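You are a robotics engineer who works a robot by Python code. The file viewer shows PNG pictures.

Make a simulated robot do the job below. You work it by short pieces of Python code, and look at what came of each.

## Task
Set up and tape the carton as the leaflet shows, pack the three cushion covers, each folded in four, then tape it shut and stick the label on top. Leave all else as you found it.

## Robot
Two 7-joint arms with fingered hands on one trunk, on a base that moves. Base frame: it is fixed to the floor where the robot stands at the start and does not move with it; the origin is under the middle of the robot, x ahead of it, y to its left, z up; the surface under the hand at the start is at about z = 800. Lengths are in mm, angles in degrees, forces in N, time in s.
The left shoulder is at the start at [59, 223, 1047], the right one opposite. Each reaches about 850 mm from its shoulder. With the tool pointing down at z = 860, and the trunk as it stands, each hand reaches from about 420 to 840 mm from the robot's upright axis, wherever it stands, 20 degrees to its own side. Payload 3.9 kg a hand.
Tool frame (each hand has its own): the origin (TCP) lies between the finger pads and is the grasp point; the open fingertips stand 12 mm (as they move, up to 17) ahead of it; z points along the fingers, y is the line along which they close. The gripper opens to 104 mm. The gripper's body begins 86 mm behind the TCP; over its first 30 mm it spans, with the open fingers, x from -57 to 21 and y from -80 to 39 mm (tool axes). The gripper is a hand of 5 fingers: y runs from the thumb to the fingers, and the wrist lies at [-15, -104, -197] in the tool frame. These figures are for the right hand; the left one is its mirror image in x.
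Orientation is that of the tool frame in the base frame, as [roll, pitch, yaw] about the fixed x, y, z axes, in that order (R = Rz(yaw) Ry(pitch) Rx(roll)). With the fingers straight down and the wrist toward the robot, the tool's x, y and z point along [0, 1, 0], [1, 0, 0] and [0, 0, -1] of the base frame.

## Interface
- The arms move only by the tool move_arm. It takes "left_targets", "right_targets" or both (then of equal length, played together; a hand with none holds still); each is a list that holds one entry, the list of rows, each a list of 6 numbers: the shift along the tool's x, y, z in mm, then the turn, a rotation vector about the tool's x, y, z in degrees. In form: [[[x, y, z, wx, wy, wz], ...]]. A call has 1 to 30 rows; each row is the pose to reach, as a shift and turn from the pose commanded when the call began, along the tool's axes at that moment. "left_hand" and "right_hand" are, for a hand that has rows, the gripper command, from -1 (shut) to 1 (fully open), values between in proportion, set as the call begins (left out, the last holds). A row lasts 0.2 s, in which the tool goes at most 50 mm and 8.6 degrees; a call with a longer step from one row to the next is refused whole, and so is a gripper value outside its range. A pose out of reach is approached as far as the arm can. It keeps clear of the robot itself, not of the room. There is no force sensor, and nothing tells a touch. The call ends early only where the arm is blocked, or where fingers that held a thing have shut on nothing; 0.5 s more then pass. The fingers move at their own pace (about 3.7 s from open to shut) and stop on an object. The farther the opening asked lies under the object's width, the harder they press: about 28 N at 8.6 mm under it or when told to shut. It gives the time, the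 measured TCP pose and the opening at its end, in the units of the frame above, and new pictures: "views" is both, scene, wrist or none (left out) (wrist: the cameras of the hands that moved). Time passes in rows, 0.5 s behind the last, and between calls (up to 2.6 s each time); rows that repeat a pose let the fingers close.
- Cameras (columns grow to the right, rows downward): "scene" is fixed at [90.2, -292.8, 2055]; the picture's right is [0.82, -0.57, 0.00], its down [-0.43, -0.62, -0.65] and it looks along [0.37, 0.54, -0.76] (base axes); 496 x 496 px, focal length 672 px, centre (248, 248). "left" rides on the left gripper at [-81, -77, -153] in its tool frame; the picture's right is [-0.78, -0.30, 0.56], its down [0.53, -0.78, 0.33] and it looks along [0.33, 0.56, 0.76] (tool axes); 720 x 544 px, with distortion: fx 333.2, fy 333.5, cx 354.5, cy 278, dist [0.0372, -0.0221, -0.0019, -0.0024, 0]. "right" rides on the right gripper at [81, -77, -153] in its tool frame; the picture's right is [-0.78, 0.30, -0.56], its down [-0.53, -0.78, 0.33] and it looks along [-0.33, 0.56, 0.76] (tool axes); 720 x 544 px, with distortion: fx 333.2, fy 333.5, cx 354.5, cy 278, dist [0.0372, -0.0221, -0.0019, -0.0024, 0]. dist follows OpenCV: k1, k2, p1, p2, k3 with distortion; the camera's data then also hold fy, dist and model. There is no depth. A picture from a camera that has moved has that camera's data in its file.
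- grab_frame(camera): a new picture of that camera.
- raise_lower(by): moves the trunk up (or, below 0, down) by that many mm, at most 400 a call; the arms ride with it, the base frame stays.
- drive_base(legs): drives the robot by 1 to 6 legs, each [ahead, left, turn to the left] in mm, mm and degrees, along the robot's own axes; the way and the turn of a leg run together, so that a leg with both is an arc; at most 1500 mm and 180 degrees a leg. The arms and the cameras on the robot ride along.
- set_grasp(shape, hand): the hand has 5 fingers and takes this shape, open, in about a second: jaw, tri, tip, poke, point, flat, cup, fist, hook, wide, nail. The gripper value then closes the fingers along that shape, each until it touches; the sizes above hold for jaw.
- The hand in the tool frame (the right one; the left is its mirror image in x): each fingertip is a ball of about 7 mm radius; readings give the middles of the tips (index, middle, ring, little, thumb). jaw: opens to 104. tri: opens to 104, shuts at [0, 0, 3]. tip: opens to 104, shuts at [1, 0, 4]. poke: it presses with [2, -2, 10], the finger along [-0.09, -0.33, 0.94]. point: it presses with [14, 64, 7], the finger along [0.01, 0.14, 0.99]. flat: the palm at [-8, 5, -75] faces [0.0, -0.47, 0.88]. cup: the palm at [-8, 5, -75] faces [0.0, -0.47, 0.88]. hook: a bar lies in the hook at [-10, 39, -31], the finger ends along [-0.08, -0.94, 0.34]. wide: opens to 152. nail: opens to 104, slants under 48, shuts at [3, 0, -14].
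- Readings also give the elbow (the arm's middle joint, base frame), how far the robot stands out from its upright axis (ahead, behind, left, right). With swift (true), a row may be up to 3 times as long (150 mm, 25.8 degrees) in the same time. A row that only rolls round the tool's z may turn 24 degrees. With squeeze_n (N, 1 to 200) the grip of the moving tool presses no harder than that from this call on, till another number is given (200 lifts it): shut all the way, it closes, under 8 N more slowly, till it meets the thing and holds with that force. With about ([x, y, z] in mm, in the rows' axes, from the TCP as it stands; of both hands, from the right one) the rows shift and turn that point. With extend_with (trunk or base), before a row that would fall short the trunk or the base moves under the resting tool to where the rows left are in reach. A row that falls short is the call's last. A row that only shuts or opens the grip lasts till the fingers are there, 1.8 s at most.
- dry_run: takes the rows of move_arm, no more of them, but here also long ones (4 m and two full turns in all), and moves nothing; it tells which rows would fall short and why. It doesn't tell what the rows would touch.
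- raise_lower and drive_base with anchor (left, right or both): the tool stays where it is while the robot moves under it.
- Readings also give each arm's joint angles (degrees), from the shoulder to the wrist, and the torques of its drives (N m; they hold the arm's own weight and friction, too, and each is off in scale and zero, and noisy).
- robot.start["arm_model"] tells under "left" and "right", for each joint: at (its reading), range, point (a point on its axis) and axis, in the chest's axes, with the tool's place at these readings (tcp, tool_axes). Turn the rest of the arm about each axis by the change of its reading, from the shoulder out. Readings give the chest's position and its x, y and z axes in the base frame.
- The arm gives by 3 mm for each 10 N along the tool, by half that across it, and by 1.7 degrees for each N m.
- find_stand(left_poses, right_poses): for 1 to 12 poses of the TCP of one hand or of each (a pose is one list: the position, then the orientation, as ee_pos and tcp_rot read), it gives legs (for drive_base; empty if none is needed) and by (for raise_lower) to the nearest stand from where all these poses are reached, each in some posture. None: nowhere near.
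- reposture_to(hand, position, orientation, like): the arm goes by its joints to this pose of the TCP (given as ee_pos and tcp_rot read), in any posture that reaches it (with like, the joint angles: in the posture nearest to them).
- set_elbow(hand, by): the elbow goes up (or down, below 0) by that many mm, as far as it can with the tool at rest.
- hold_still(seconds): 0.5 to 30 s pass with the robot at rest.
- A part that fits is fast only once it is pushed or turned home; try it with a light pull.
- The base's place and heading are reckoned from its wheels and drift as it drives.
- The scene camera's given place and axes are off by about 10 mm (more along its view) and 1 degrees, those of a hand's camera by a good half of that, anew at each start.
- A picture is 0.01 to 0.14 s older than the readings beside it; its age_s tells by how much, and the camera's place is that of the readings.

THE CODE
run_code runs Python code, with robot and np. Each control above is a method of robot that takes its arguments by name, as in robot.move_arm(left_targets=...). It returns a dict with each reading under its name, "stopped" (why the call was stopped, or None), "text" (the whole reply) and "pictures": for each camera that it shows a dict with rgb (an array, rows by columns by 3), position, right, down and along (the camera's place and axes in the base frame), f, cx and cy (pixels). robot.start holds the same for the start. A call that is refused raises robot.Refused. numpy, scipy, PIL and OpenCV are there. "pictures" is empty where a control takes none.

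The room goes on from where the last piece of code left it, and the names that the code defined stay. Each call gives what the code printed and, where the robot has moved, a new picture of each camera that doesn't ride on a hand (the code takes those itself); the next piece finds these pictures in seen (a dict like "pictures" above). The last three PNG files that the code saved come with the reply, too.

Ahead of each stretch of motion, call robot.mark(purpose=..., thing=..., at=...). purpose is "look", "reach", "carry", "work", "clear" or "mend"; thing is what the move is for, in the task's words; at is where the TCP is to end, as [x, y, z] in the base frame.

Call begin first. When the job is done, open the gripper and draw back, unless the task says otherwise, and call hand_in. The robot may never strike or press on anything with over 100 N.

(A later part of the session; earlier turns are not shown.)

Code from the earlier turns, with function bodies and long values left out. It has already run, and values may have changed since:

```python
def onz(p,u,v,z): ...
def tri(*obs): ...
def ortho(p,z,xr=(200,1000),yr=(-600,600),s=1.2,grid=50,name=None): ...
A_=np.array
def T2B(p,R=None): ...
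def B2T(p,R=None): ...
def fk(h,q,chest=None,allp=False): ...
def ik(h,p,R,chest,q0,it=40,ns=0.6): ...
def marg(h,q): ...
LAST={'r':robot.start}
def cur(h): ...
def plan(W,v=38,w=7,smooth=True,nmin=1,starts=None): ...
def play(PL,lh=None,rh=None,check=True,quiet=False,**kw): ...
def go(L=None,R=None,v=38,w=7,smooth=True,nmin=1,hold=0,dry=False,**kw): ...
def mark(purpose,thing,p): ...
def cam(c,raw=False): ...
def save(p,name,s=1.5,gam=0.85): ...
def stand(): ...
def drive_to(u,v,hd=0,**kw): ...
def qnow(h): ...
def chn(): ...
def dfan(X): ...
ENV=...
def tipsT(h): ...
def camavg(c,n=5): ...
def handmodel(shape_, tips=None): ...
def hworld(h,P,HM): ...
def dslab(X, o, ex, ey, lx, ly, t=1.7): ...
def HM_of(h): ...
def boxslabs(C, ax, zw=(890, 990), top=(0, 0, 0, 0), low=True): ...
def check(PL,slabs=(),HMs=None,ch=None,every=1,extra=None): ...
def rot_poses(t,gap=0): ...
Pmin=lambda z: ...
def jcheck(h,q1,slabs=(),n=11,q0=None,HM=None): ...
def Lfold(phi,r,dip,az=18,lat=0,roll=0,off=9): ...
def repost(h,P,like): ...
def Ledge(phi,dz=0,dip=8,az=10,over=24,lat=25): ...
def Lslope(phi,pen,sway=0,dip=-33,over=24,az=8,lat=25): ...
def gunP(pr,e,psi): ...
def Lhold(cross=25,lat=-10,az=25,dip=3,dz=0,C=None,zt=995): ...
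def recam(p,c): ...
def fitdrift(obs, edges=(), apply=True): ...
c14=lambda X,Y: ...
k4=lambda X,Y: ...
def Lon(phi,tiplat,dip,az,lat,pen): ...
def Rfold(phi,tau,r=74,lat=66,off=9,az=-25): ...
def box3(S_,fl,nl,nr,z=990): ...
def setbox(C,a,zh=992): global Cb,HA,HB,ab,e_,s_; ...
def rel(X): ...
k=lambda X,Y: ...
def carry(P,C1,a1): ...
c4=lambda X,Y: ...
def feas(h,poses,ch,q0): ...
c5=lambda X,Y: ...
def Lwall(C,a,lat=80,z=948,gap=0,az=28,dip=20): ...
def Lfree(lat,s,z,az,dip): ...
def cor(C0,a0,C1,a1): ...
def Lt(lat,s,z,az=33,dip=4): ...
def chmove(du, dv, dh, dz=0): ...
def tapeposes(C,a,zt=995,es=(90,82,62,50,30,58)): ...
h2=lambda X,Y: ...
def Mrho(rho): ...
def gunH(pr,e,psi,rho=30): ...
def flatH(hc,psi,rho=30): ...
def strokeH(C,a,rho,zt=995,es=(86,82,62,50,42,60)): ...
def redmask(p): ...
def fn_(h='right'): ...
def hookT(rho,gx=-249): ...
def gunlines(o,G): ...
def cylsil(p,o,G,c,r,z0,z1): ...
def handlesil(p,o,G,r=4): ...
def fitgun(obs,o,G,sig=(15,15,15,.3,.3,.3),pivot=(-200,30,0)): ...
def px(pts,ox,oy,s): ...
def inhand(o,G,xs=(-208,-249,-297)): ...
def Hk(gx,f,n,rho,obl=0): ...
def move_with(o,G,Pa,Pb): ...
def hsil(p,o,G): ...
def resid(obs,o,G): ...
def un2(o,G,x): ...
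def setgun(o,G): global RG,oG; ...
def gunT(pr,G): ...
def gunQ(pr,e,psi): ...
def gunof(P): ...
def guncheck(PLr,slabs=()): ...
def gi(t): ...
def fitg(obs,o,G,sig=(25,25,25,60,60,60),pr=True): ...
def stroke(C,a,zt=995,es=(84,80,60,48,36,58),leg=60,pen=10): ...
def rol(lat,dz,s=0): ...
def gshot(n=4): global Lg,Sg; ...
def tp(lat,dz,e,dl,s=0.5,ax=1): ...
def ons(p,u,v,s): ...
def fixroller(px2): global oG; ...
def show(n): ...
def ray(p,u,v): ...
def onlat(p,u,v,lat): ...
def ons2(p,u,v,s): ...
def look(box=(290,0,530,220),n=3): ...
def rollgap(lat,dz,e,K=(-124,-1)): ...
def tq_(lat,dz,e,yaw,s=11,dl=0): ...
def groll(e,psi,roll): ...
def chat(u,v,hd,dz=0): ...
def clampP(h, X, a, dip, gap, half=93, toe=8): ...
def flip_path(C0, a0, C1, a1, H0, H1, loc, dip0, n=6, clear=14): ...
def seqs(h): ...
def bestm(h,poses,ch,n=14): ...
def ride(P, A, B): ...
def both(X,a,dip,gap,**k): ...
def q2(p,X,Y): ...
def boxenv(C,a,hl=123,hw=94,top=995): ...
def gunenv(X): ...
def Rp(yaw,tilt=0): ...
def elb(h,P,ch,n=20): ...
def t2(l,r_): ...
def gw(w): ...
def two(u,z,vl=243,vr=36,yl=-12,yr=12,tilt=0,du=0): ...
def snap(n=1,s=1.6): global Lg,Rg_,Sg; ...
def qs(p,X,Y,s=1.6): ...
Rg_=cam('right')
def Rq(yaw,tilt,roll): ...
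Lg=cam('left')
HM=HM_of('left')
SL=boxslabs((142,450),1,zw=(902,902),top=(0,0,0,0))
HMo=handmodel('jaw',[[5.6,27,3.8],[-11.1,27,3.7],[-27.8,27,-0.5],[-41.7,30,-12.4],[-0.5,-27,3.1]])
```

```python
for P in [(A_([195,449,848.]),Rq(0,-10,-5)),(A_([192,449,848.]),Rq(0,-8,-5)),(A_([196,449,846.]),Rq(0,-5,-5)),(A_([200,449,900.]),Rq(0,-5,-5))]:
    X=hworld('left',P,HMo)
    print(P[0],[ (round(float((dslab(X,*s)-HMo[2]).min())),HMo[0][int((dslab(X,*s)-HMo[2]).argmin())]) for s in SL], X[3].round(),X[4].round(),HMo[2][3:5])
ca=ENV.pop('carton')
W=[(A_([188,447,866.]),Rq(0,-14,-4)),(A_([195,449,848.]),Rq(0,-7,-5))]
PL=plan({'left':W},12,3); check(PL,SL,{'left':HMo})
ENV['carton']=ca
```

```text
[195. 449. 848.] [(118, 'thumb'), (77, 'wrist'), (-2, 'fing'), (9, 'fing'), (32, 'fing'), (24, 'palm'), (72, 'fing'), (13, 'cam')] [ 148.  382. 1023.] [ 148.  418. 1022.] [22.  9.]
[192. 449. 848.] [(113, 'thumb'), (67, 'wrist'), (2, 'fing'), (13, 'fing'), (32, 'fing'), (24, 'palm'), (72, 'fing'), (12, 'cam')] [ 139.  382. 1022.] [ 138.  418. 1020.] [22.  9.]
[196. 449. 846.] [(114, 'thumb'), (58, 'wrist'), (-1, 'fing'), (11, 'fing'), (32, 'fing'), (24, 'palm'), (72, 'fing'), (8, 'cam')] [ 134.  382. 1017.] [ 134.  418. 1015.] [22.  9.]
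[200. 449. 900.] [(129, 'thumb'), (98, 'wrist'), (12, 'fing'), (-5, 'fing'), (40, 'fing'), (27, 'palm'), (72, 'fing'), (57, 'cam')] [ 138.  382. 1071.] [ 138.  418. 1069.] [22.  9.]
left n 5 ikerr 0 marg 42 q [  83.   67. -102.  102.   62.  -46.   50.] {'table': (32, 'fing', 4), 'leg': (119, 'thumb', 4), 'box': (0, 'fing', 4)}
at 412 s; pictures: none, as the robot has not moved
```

```python
mark('carry','green cushion cover into the carton',[188,449,846])
go(L=[(A_([184,447,866.]),Rq(0,-14,-4)),(A_([188,449,847.]),Rq(0,-8,-5))],v=14,w=4)
mark('clear','green cushion cover',[180,447,940])
go(L=(A_([188,449,848.]),Rq(0,-8,-5)),lh=gw(34),hold=5)
go(L=[(A_([190,449,875.]),Rq(0,-7,-4)),(A_([178,447,935.]),Rq(0,-4,-2))],v=18,w=4)
Lg=cam('left'); save(Lg,'l.png',1.6,0.7)
```

```text
L p [188.3 448.9 846.8] dp [ 0.3 -0.1 -0.2] dr [ 0.   0.2 -0.2] w 0.0 q [  86.   67. -106.  103.   63.  -46.   50.] tq [11.5  0.6  7.1  0.2 -0.2  0.4 -0.1]
L p [188.6 448.9 847.8] dp [ 0.6 -0.1 -0.2] dr [ 0.   0.2 -0.2] w 31.9 q [  86.   67. -106.  103.   63.  -46.   50.] tq [11.7  0.9  7.2  0.3 -0.3  0.5 -0. ]
L p [178.5 446.4 935.5] dp [ 0.5 -0.6  0.5] dr [-0.1  0.2  0.2] w 31.9 q [  96.   72. -103.  113.   64.  -57.   51.] tq [10.2 -1.1  7.2 -0.1 -0.3  0.5 -0.1]
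at 416 s; pictures: scene, l.png
```

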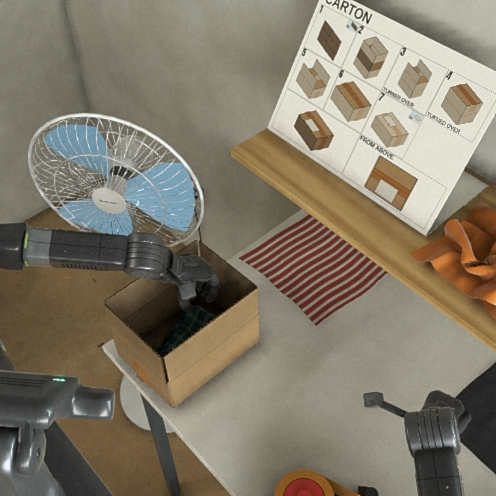

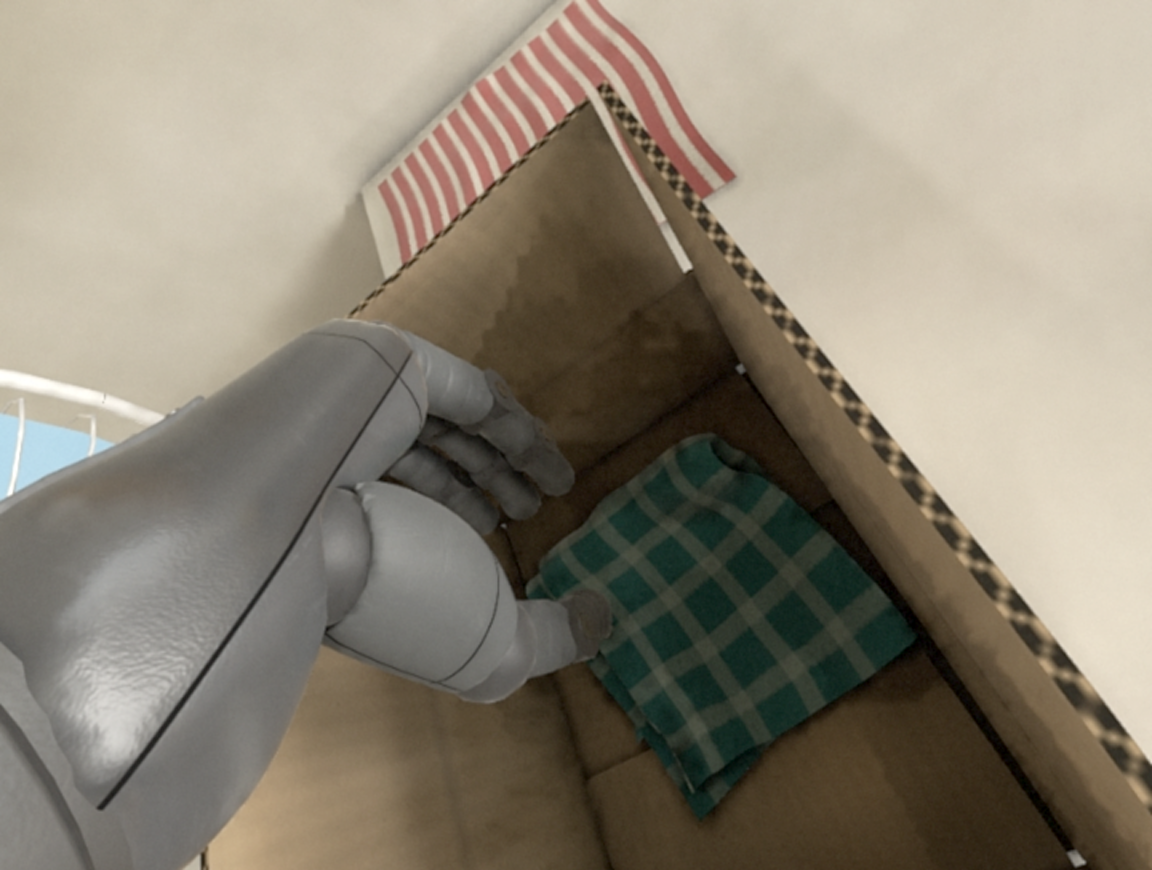

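```python
for (x,y) in [(915,637),(703,818),(528,592),(705,435)]:
    print((x,y),onz(*qs(Lg,x,y),815).round())
Sg=camavg('scene',3)
ortho(Sg,802,(250,720),(-320,620),1.2,50,'o.png');
```

```text
(915, 637) [110. 365. 815.]
(703, 818) [ 77. 483. 815.]
(528, 592) [208. 533. 815.]
(705, 435) [236. 397. 815.]
at 416 s; pictures: o.png
```

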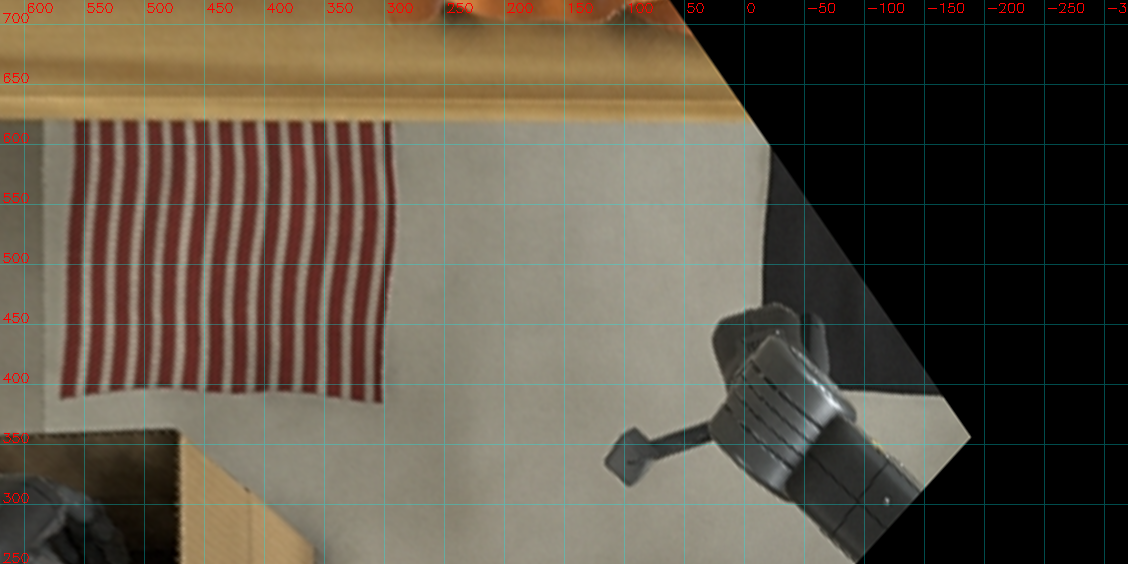

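```python
ch0=chn(); (su,sv),hd0=stand(); print(su,sv,hd0)
Pr=(A_([421,330,810.5]),Rp(14))
for S in [(-250,260,5),(-260,240,10),(-270,200,15),(-250,280,0),(-265,230,12)]:
    ch=chat(*S); q,e=ik('right',*T2B(*Pr),ch,qnow('right')); q,e=ik('right',*T2B(*Pr),ch,q)
    pts=[B2T(x) for x in fk('right',q,ch,True)[2]]
    print(S,q.round(),round(e,1),round(marg('right',q)),pts[3].round())
    # left arm riding
    A0=(su,sv,hd0)
    for PLw in [(A_([150,250,1040.]),Rp(-8))]:
        Pl=ride(PLw,A0,S); ql,e=ik('left',*T2B(*Pl),ch,qnow('left')); pts=[B2T(x) for x in fk('left',ql,ch,True)[2]]
        print('   left',Pl[0].round(),ql.round(),round(e,1),'elbow',pts[3].round(),round(dfan(pts[3])), ride(cur('right'),A0,S)[0].round())
```

```text
-288.5 121.1 -0.0
(-250, 260, 5) [ 71.  -4. -78.  33.  45. -48.  38.] 0.0 19 [  90.  108. 1070.]
   left [ 176.  427. 1040.] [105.  47. -94. 125.  65. -77.  73.] 0.0 elbow [ -40.  729. 1238.] 237 [351. 146. 925.]
(-260, 240, 10) [ 71.  -1. -77.  34.  44. -49.  41.] 0.0 22 [  97.   98. 1070.]
   left [ 149.  443. 1040.] [105.  47. -94. 125.  65. -77.  73.] 0.0 elbow [ -92.  725. 1238.] 283 [348. 179. 925.]
(-270, 200, 15) [ 72.  -3. -76.  26.  44. -48.  41.] 0.0 20 [  96.  102. 1076.]
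   left [ 120.  438. 1040.] [105.  47. -94. 125.  65. -77.  73.] 0.0 elbow [-145.  698. 1238.] 342 [341. 192. 925.]
(-250, 280, 0) [ 72. -12. -77.  22.  49. -44.  29.] 0.0 11 [  69.  142. 1078.]
   left [ 188.  409. 1040.] [105.  47. -94. 125.  65. -77.  73.] 0.0 elbow [  -0.  728. 1238.] 204 [338. 114. 925.]
(-265, 230, 12) [ 71.   0. -77.  33.  44. -49.  41.] 0.0 23 [  98.   97. 1071.]
   left [ 137.  447. 1040.] [105.  47. -94. 125.  65. -77.  73.] 0.0 elbow [-114.  721. 1238.] 304 [345. 190. 925.]
at 416 s; pictures: none, as the robot has not moved
```

```python
S1=(-252,243,10); A0=(su,sv,hd0)
WL=[(A_([172,445,1000.]),Rq(0,-2,0)),(A_([165,420,1045.]),Rp(-2)),(A_([165,330,1052.]),Rp(-6)),(A_([175,270,1045.]),Rp(-10))]
ca=ENV.pop('carton')
PL=plan({'left':WL},40,7); check(PL,SL)
chS=chat(*S1)
PlS=ride(WL[-1],A0,S1); PrS=ride(cur('right'),A0,S1); print(PlS[0],PrS[0])
WR=[(A_([410,305,865.]),Rp(17)),(A_([421,330,830.]),Rp(14)),Pr]
PL=plan({'right':WR,'left':[PlS]*3},35,7,starts={'right':PrS,'left':PlS}); check(PL,SL,ch=chS)
ENV['carton']=ca
```

```text
left n 8 ikerr 0 marg 21 q [104.  50. -92. 120.  67. -74.  64.] {'box': (20, 'fing', 0)}
[ 178.6   470.12 1045.  ] [356.4  181.62 925.  ]
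right n 8 ikerr 0 marg 25 q [ 70.   2. -78.  39.  43. -51.  44.] {'table': (0, 'fing', 7), 'shelf': (44, 'wrist', 4), 'box': (37, 'cam', 4)}
left n 8 ikerr 0 marg 24 q [104.  50. -93. 120.  67. -74.  64.] {'box': (57, 'fing', 0)}
hands 113 5
at 416 s; pictures: none, as the robot has not moved
```

```python
mark('clear','green cushion cover',WL[-1][0])
go(L=WL,v=40,w=7,lh=gw(58))
mark('reach','red cushion cover',Pr[0])
drive_to(*S1)
go(R=[(A_([408,303,868.]),Rp(17)),(A_([420,329,832.]),Rp(14))],v=35,rh=gw(58))
snap()
print(tipsT('right') if 'tipsT' in globals() else '')
```

```text
L p [ 175.7  270.5 1045.2] dp [0.7 0.5 0.2] dr [-0.1 -0.1 -0. ] w 56.3 q [105.  50. -95. 120.  67. -73.  65.] tq [12.4 -1.   6.7 -1.5 -0.6  0.5 -0.1]
stand (array([-252.9,  243.1]), np.float64(10.4)) None
R p [419.9 329.6 831.7] dp [-0.1  0.6 -0.3] dr [-0.2 -0.1 -0. ] w 56.5 q [ 71.   5. -76.  45.  42. -54.  45.] tq [16.4  0.   4.3  2.7 -0.2  0.8 -0.1]
[[453.15 344.05 827.64]
 [457.55 327.63 828.5 ]
 [462.08 311.05 832.16]
 [468.23 297.47 843.42]
 [384.27 321.03 829.13]]
at 422 s; pictures: scene, l.png, r.png, s.png
```

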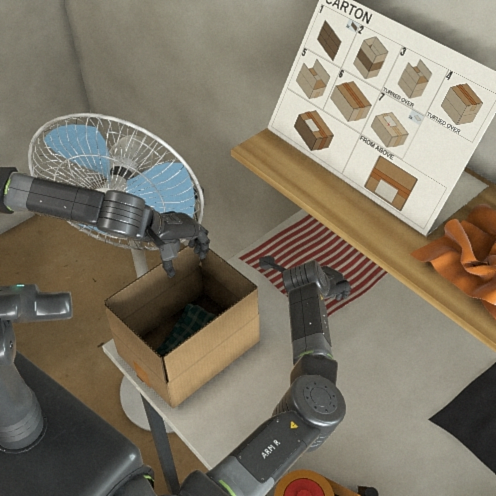

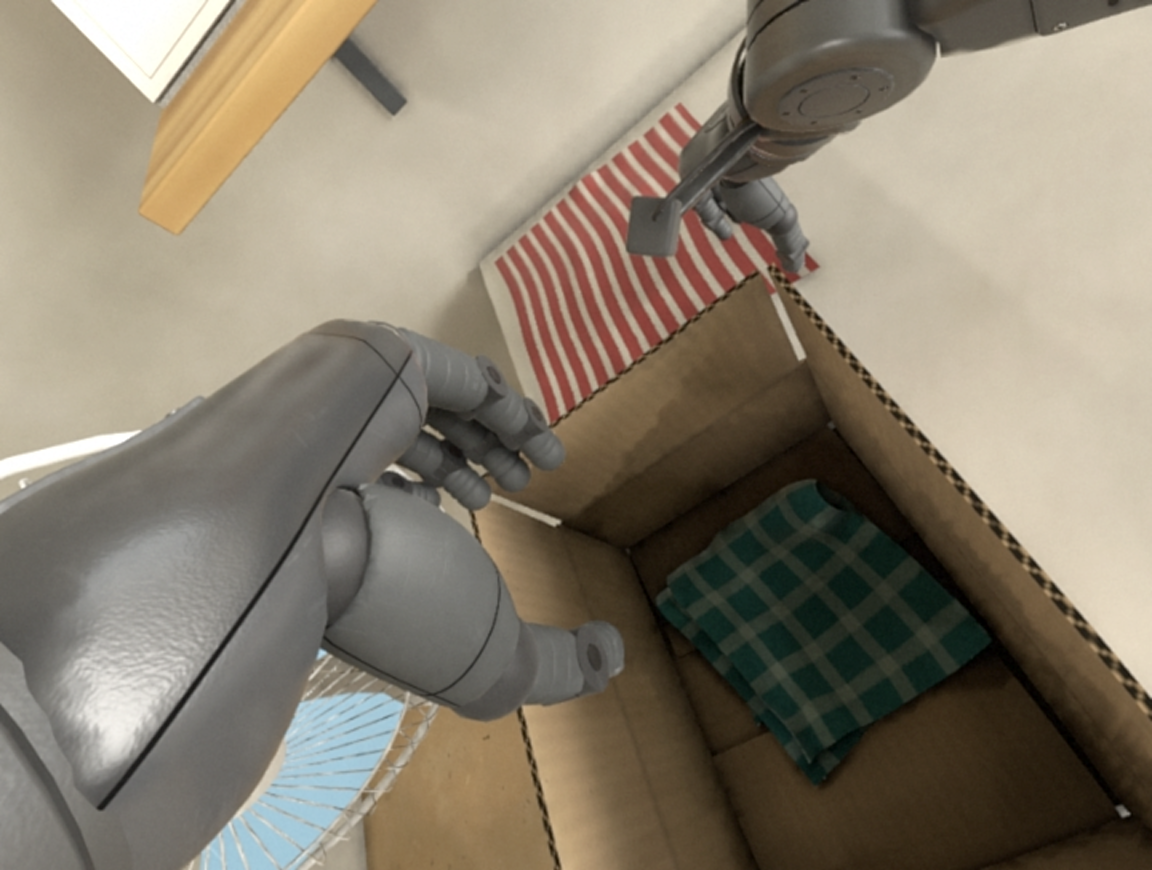

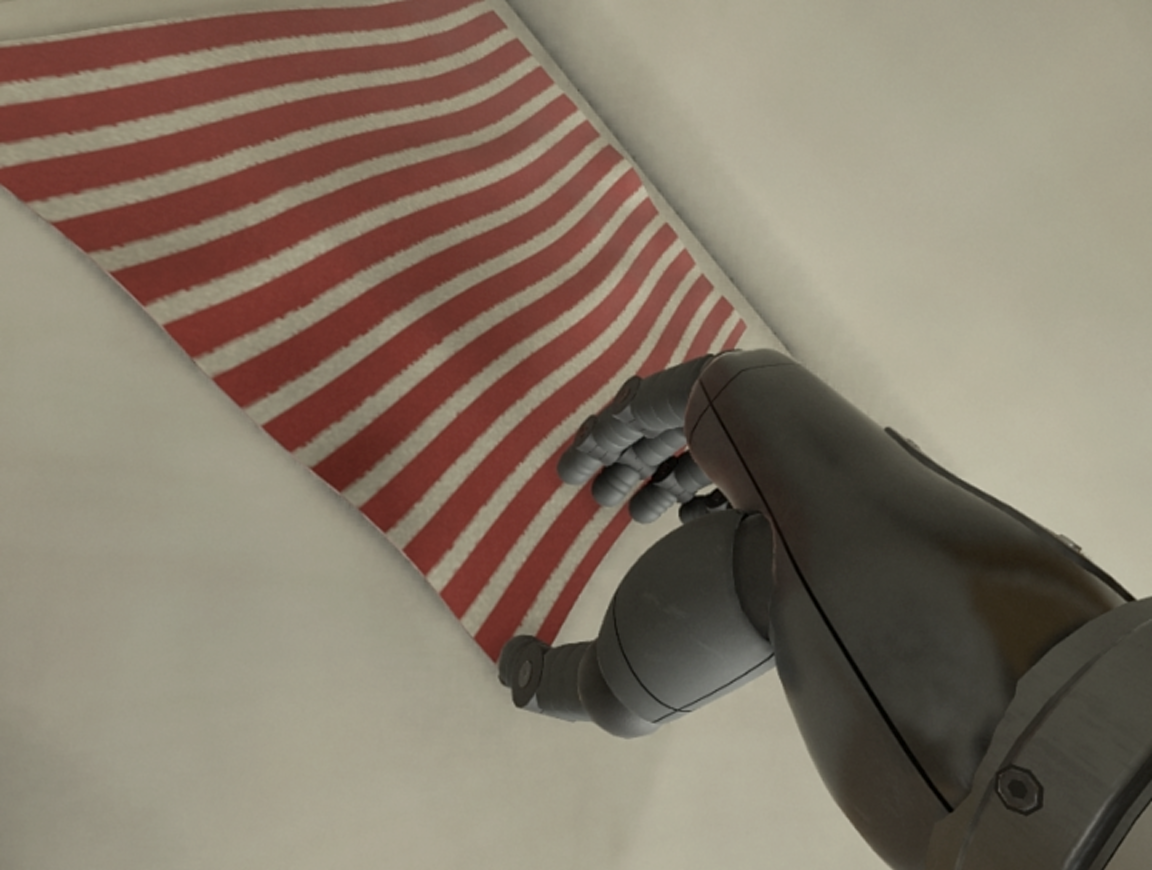

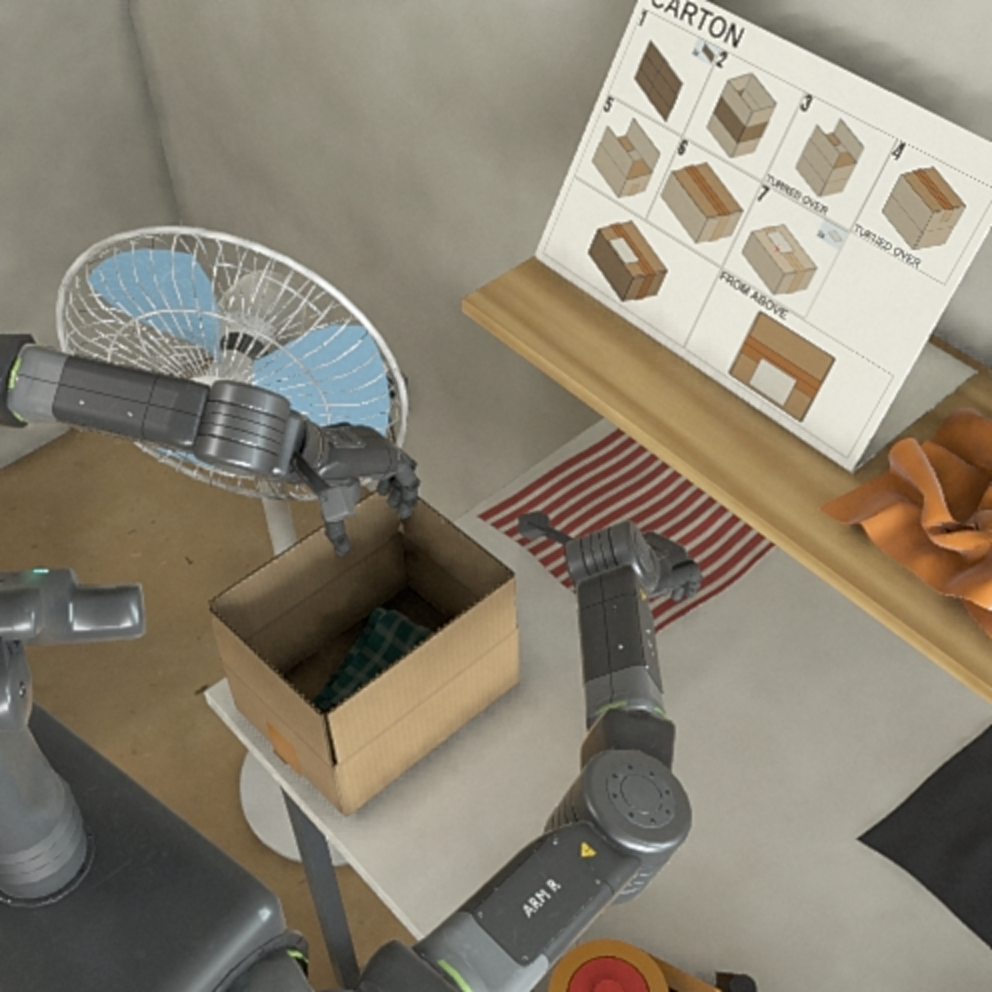

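```python
for (x,y) in [(497,660),(425,578),(305,468),(552,642),(600,568),(746,325)]:
    print((x,y),onz(*qs(Rg_,x,y),802).round(1))
print(onz(*qs(Lg,819,266),802).round(1))
ortho(Rg_,802,(330,560),(230,480),3,25,'o.png');
```

```text
(497, 660) [387.6 318.1 802. ]
(425, 578) [392. 357. 802.]
(305, 468) [392.6 411.  802. ]
(552, 642) [406.3 303.2 802. ]
(600, 568) [445.  301.1 802. ]
(746, 325) [668.6 296.8 802. ]
[386.1 302.  802. ]
at 422 s; pictures: o.png
```

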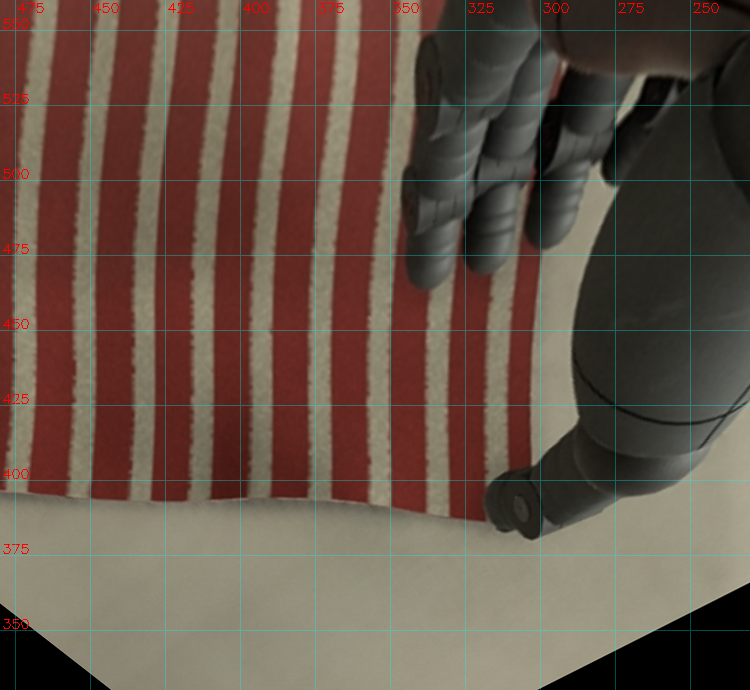

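```python
go(R=(A_([426,331,810.5]),Rp(14)),v=12)
go(R=(A_([426,331,810.5]),Rp(14)),rh=-1,squeeze_n=12,hold=10)
mark('carry','red cushion cover',[300,36,840])
go(R=(A_([423,322,838]),Rp(14)),v=12)
Rg_=cam('right'); save(Rg_,'r.png',1.6); Lg=cam('left'); save(Lg,'l.png',1.6); print(LAST['r']['right_fingertips'])
```

```text
R p [426.3 331.9 812.5] dp [0.3 0.9 2. ] dr [-0.  -0.3  0.1] w 56.6 q [ 70.   2. -76.  37.  42. -50.  42.] tq [14.3 -1.3  3.4  1.8 -0.2  0.6 -0.1]
R p [426.  332.8 813.6] dp [0.  1.8 3.1] dr [ 0.1 -0.3  0.1] w 0.0 q [ 70.   1. -76.  37.  42. -50.  42.] tq [13.7 -0.9  2.7  1.6 -0.1  0.4 -0. ]
R p [423.5 322.8 838.2] dp [0.5 0.8 0.2] dr [-0.  -0.3 -0. ] w 0.0 q [ 72.   6. -78.  46.  43. -54.  45.] tq [16.8 -1.1  5.6  2.  -0.2  0.8 -0.1]
[[6.5, 0.4, 3.5], [-11.1, 1.4, 4.3], [-28.3, 0.1, 0.8], [-43.0, 2.2, -12.3], [-0.9, -11.5, 3.6]]
at 429 s; pictures: scene, r.png, l.png
```

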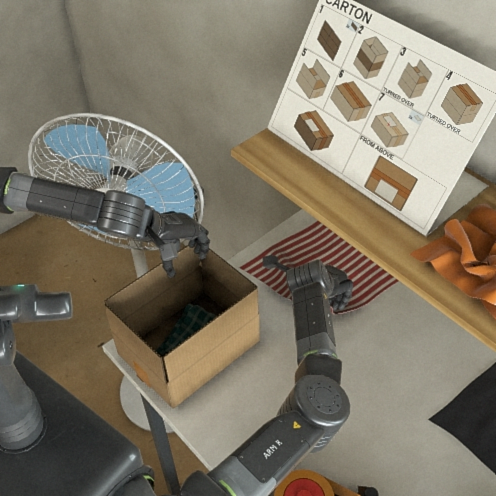

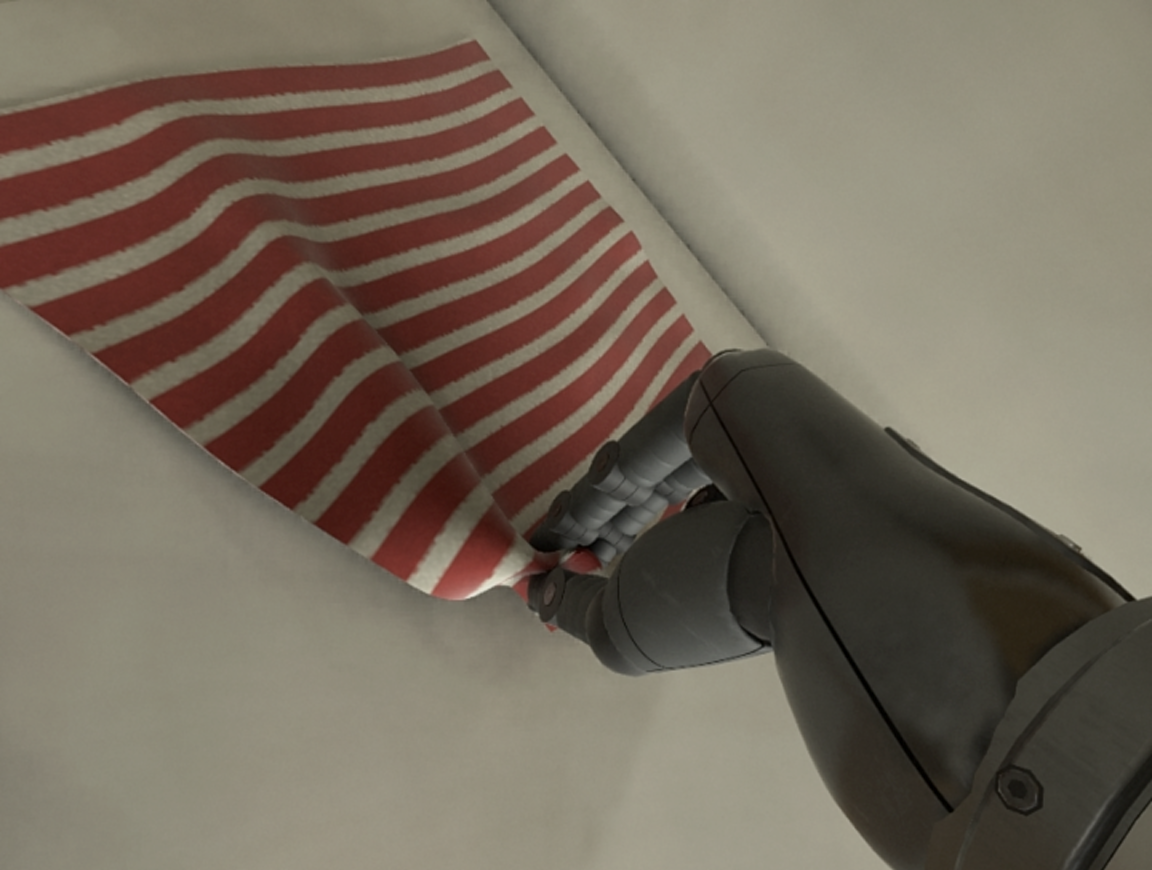

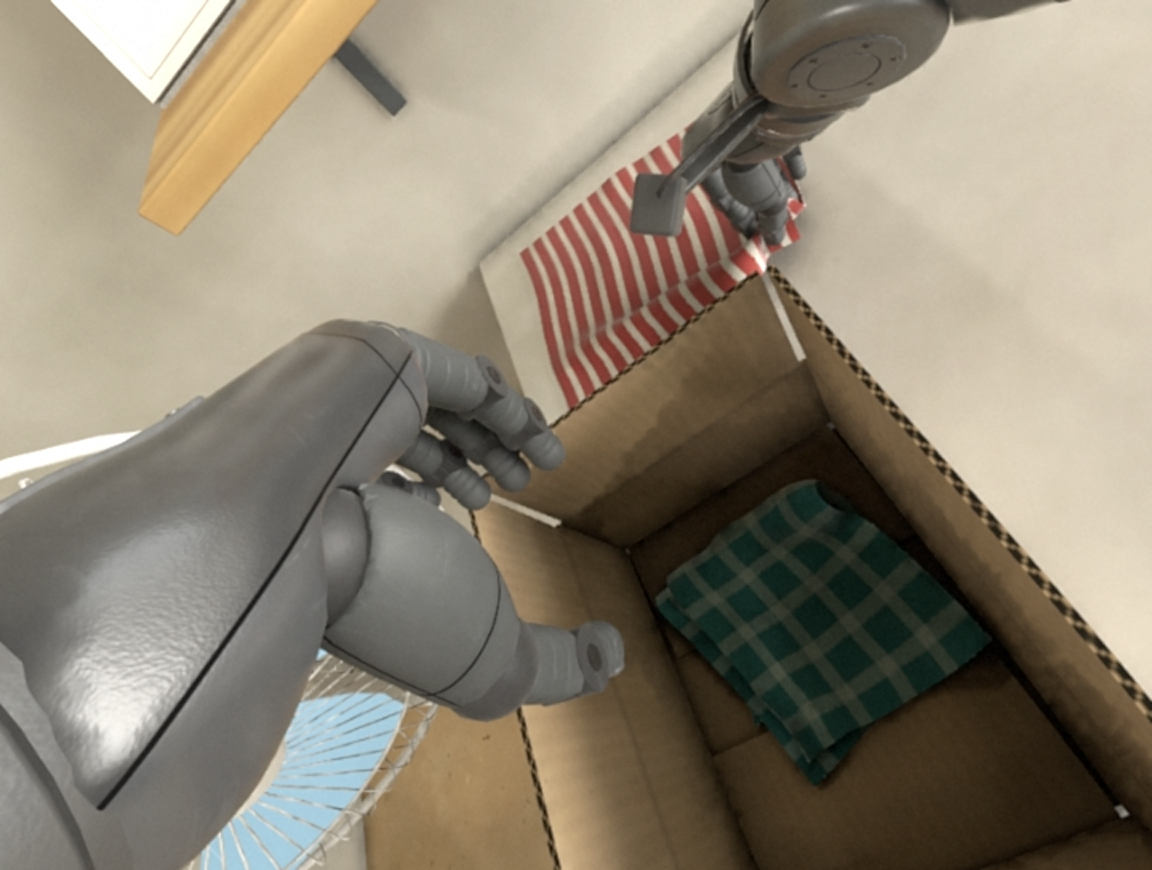

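```python
drive_to(-272,121,0)
print(cur('right')[0],cur('left')[0])
snap()
```

```text
stand (array([-270.7,  121.8]), np.float64(0.2)) None
[407.68  74.82 837.8 ] [ 192.79  266.02 1045.7 ]
at 431 s; pictures: scene, l.png, r.png, s.png
```

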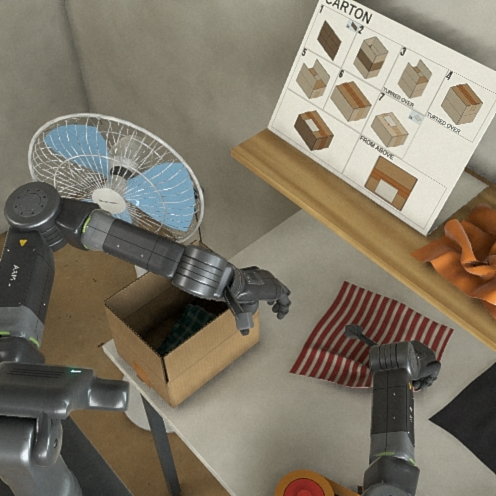

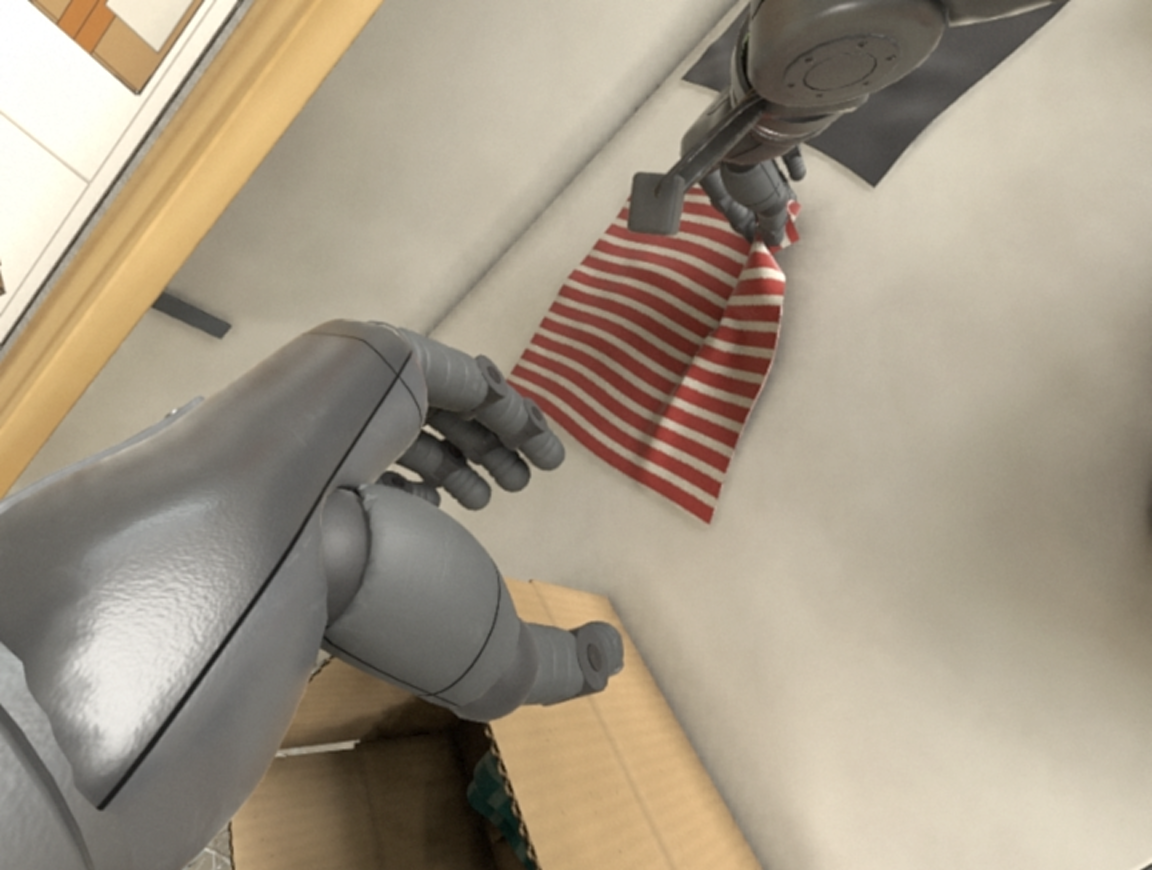

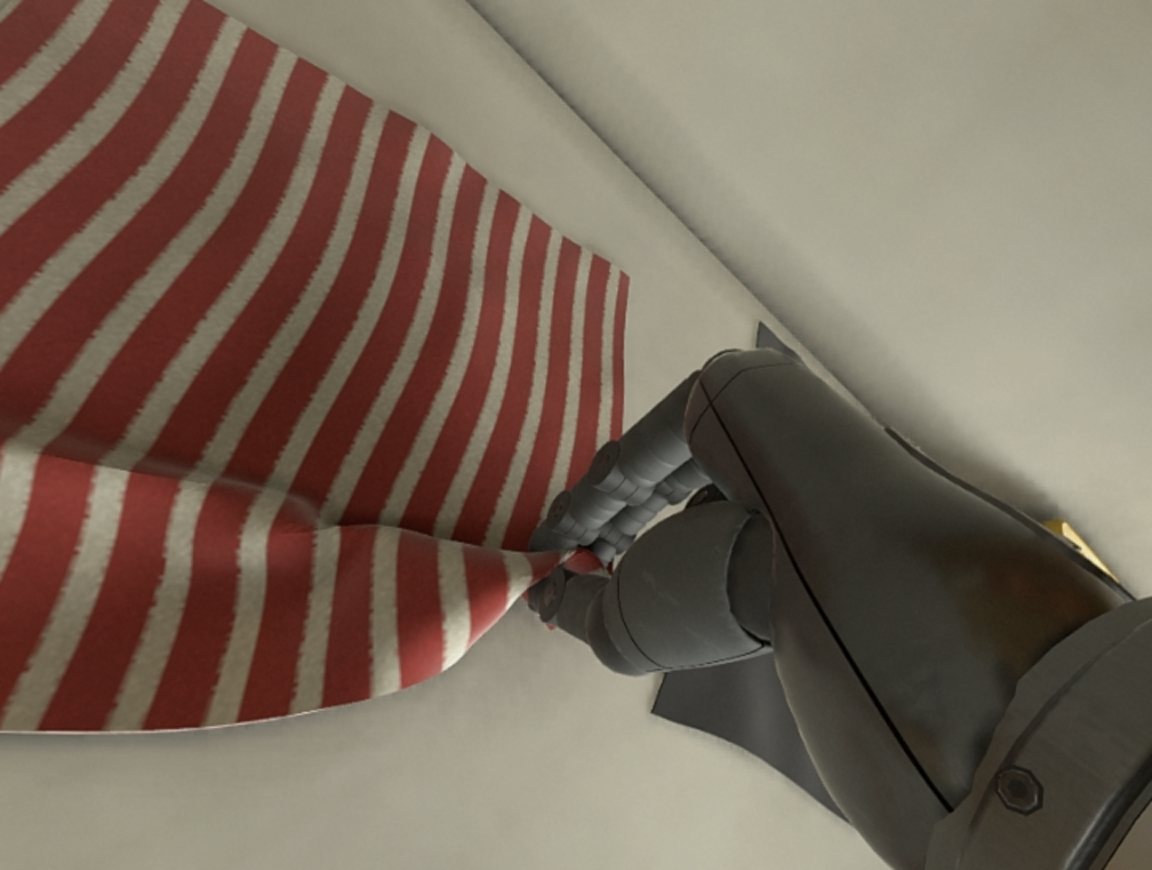

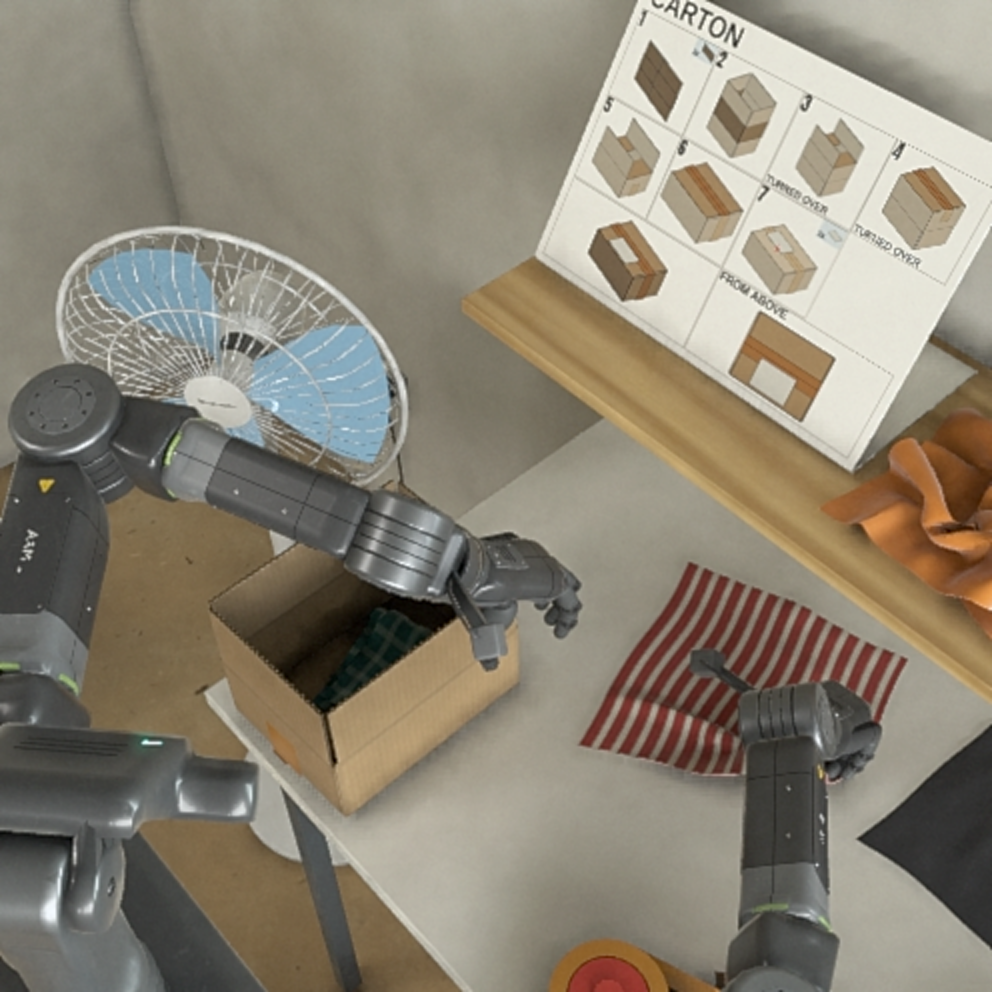

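```python
for (x,y) in [(711,522),(508,381)]: print(onz(*qs(Lg,x,y),802).round())
print(onz(*qs(Rg_,629,276),802).round())
WR=[(A_([360,45,834.]),Rp(8)),(A_([300,22,828.]),Rp(12))]
WL=[(A_([215,250,970.]),Rp(-11)),(A_([245,240,890.]),Rp(-12))]
PL=plan({'left':WL,'right':WR},25,6); check(PL)
mark('carry','red cushion cover',WR[-1][0])
play(PL); snap()
```

```text
[260. 253. 802.]
[529. 333. 802.]
[603.  87. 802.]
left n 8 ikerr 0 marg 24 q [  85.   41. -100.  105.   47.  -59.   67.] {'table': (78, 'fing', 7), 'carton': (55, 'palm', 7)}
right n 8 ikerr 0 marg 31 q [ 65.  29. -79.  86.  39. -60.  52.] {'table': (15, 'fing', 7), 'shelf': (75, 'wrist', 0), 'disp': (89, 'palm', 7), 'gun': (67, 'thumb', 7)}
hands 79 7
L p [244.7 241.1 889.1] dp [-0.3  1.1 -0.9] dr [ 0.1  0.1 -0.2] w 56.3 q [  87.   40. -102.  105.   47.  -58.   68.] tq [14.9  0.5  7.2  0.3 -0.5  0.4 -0.1]
R p [299.9  22.9 827.6] dp [-0.1  0.9 -0.4] dr [-0.2  0.1  0.2] w 0.0 q [ 66.  30. -80.  86.  39. -60.  52.] tq [14.4  0.1  7.4  1.7 -0.2  0.7 -0.1]
at 433 s; pictures: scene, l.png, r.png, s.png
```

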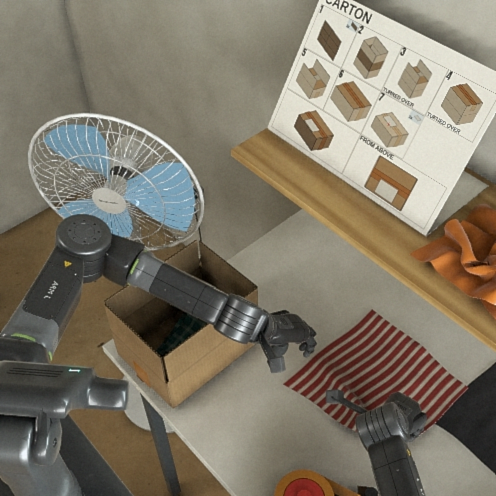

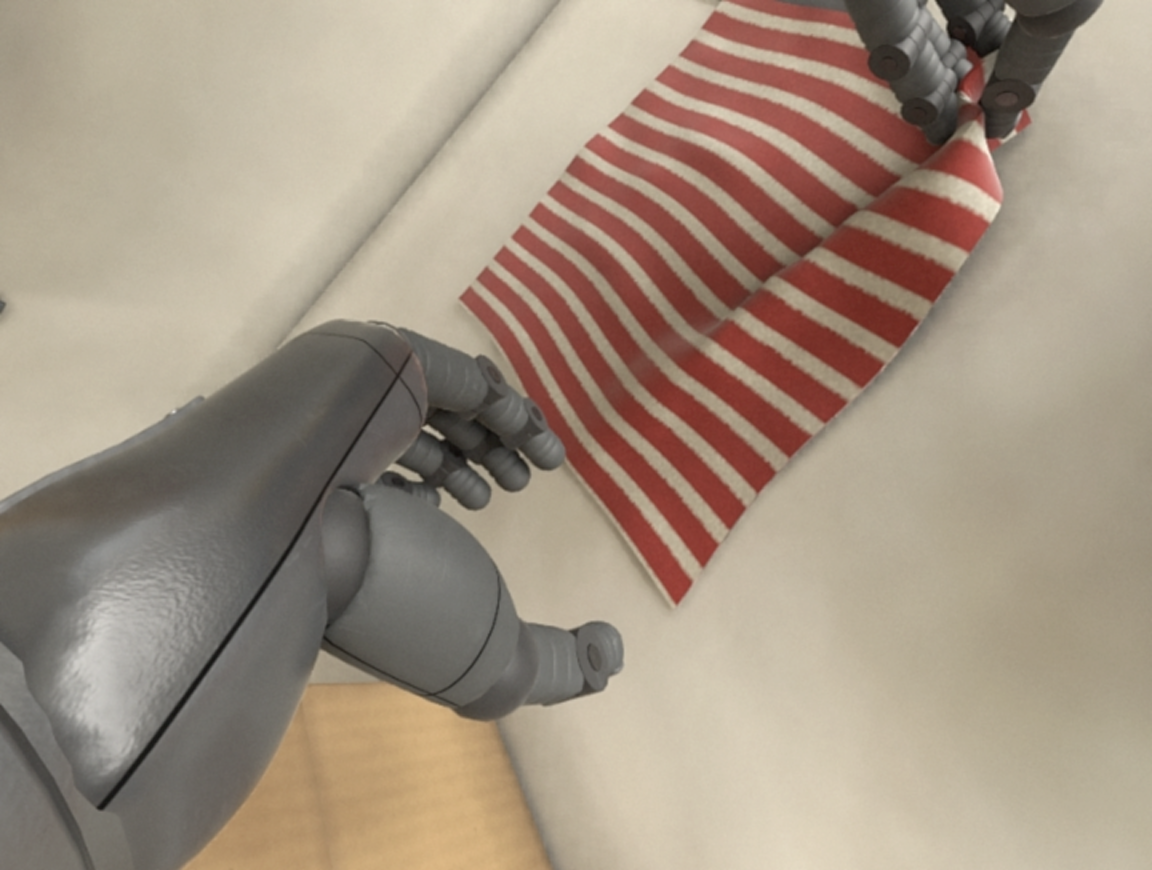

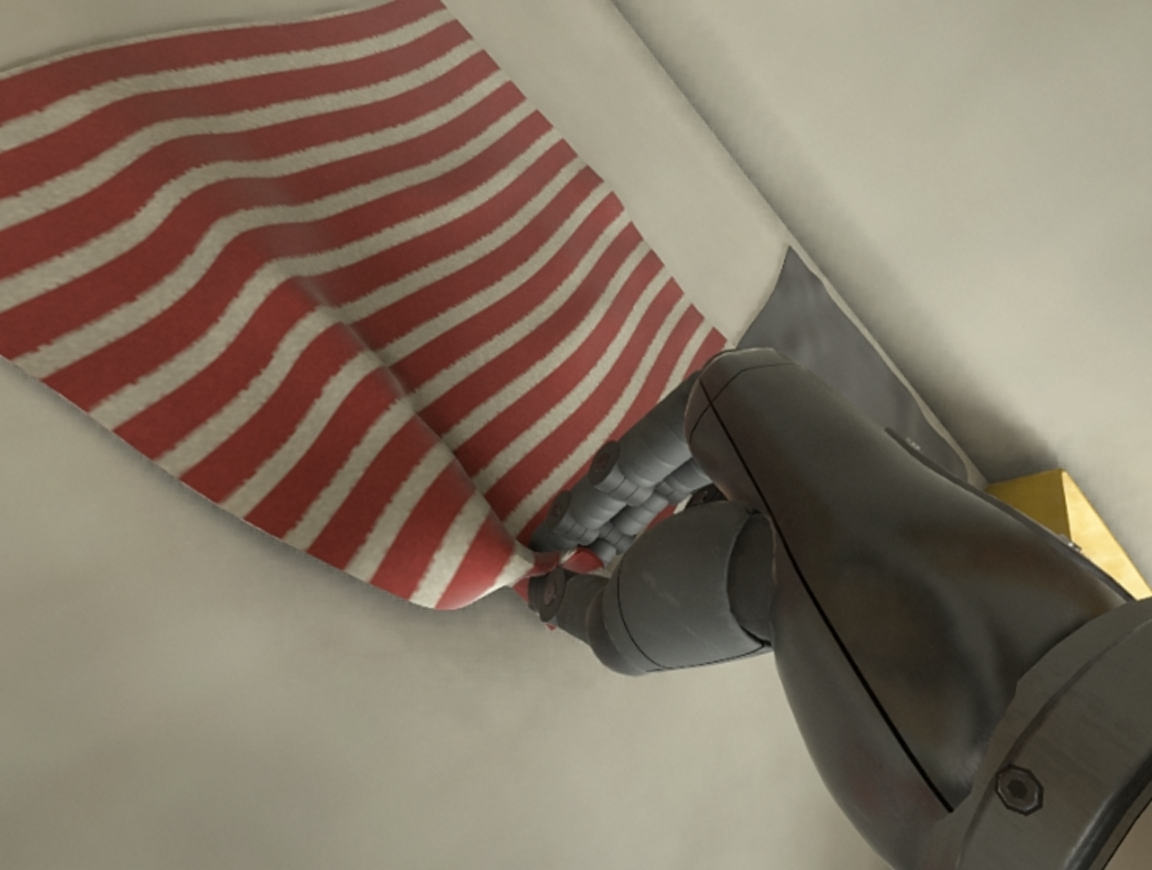

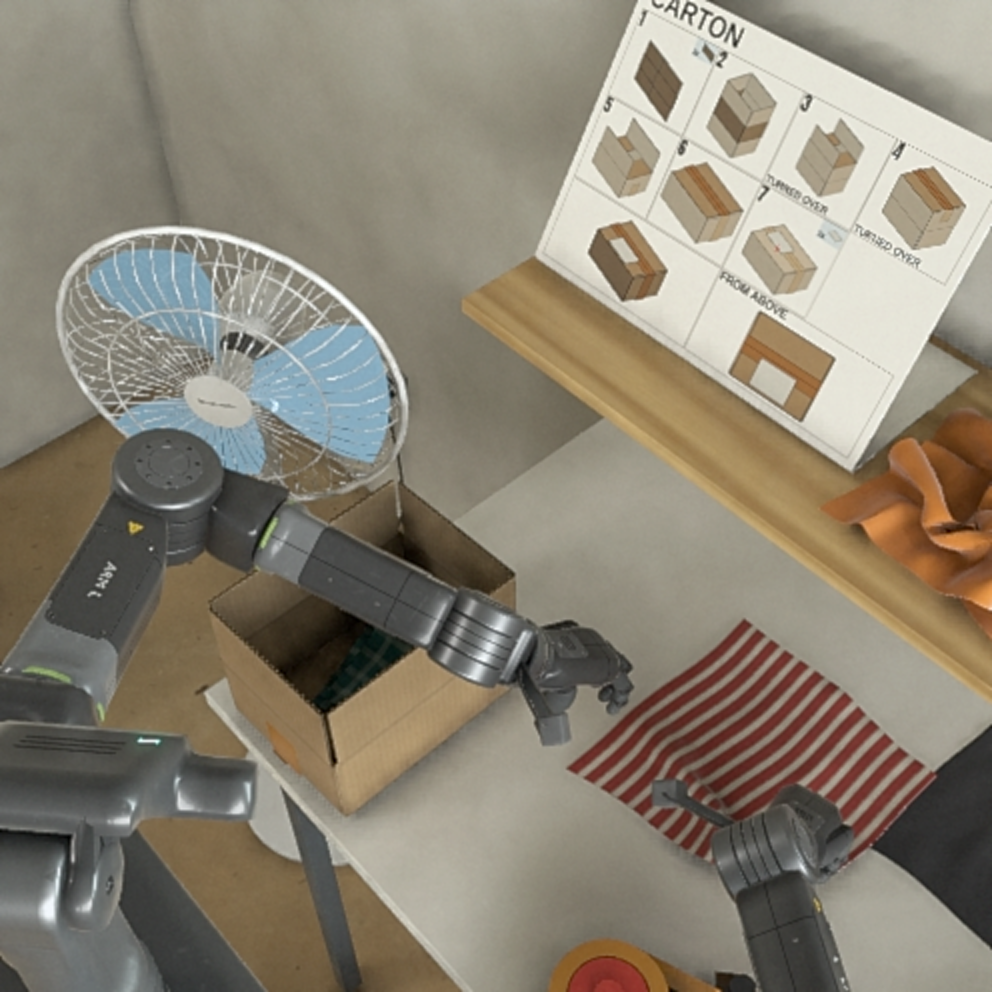

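```python
for (x,y) in [(676,606),(748,505),(820,430),(565,458),(459,298)]: print((x,y),onz(*qs(Lg,x,y),802).round(1))
print(tri(qs(Lg,676,606),q2(Sg,567,768)))
print(onz(*q2(Sg,745,619),802).round(),onz(*q2(Sg,935,775),802).round())
ortho(Lg,802,(180,560),(-40,320),2.2,25,'o.png');
```

```text
(676, 606) [229.7 243.9 802. ]
(748, 505) [243.1 190.  802. ]
(820, 430) [247.4 146.1 802. ]
(565, 458) [333.  247.2 802. ]
(459, 298) [512.9 244.  802. ]
(array([228.7, 243.8, 803.8]), [0.6, 0.6])
[510. 246. 802.] [504. -19. 802.]
at 433 s; pictures: o.png
```

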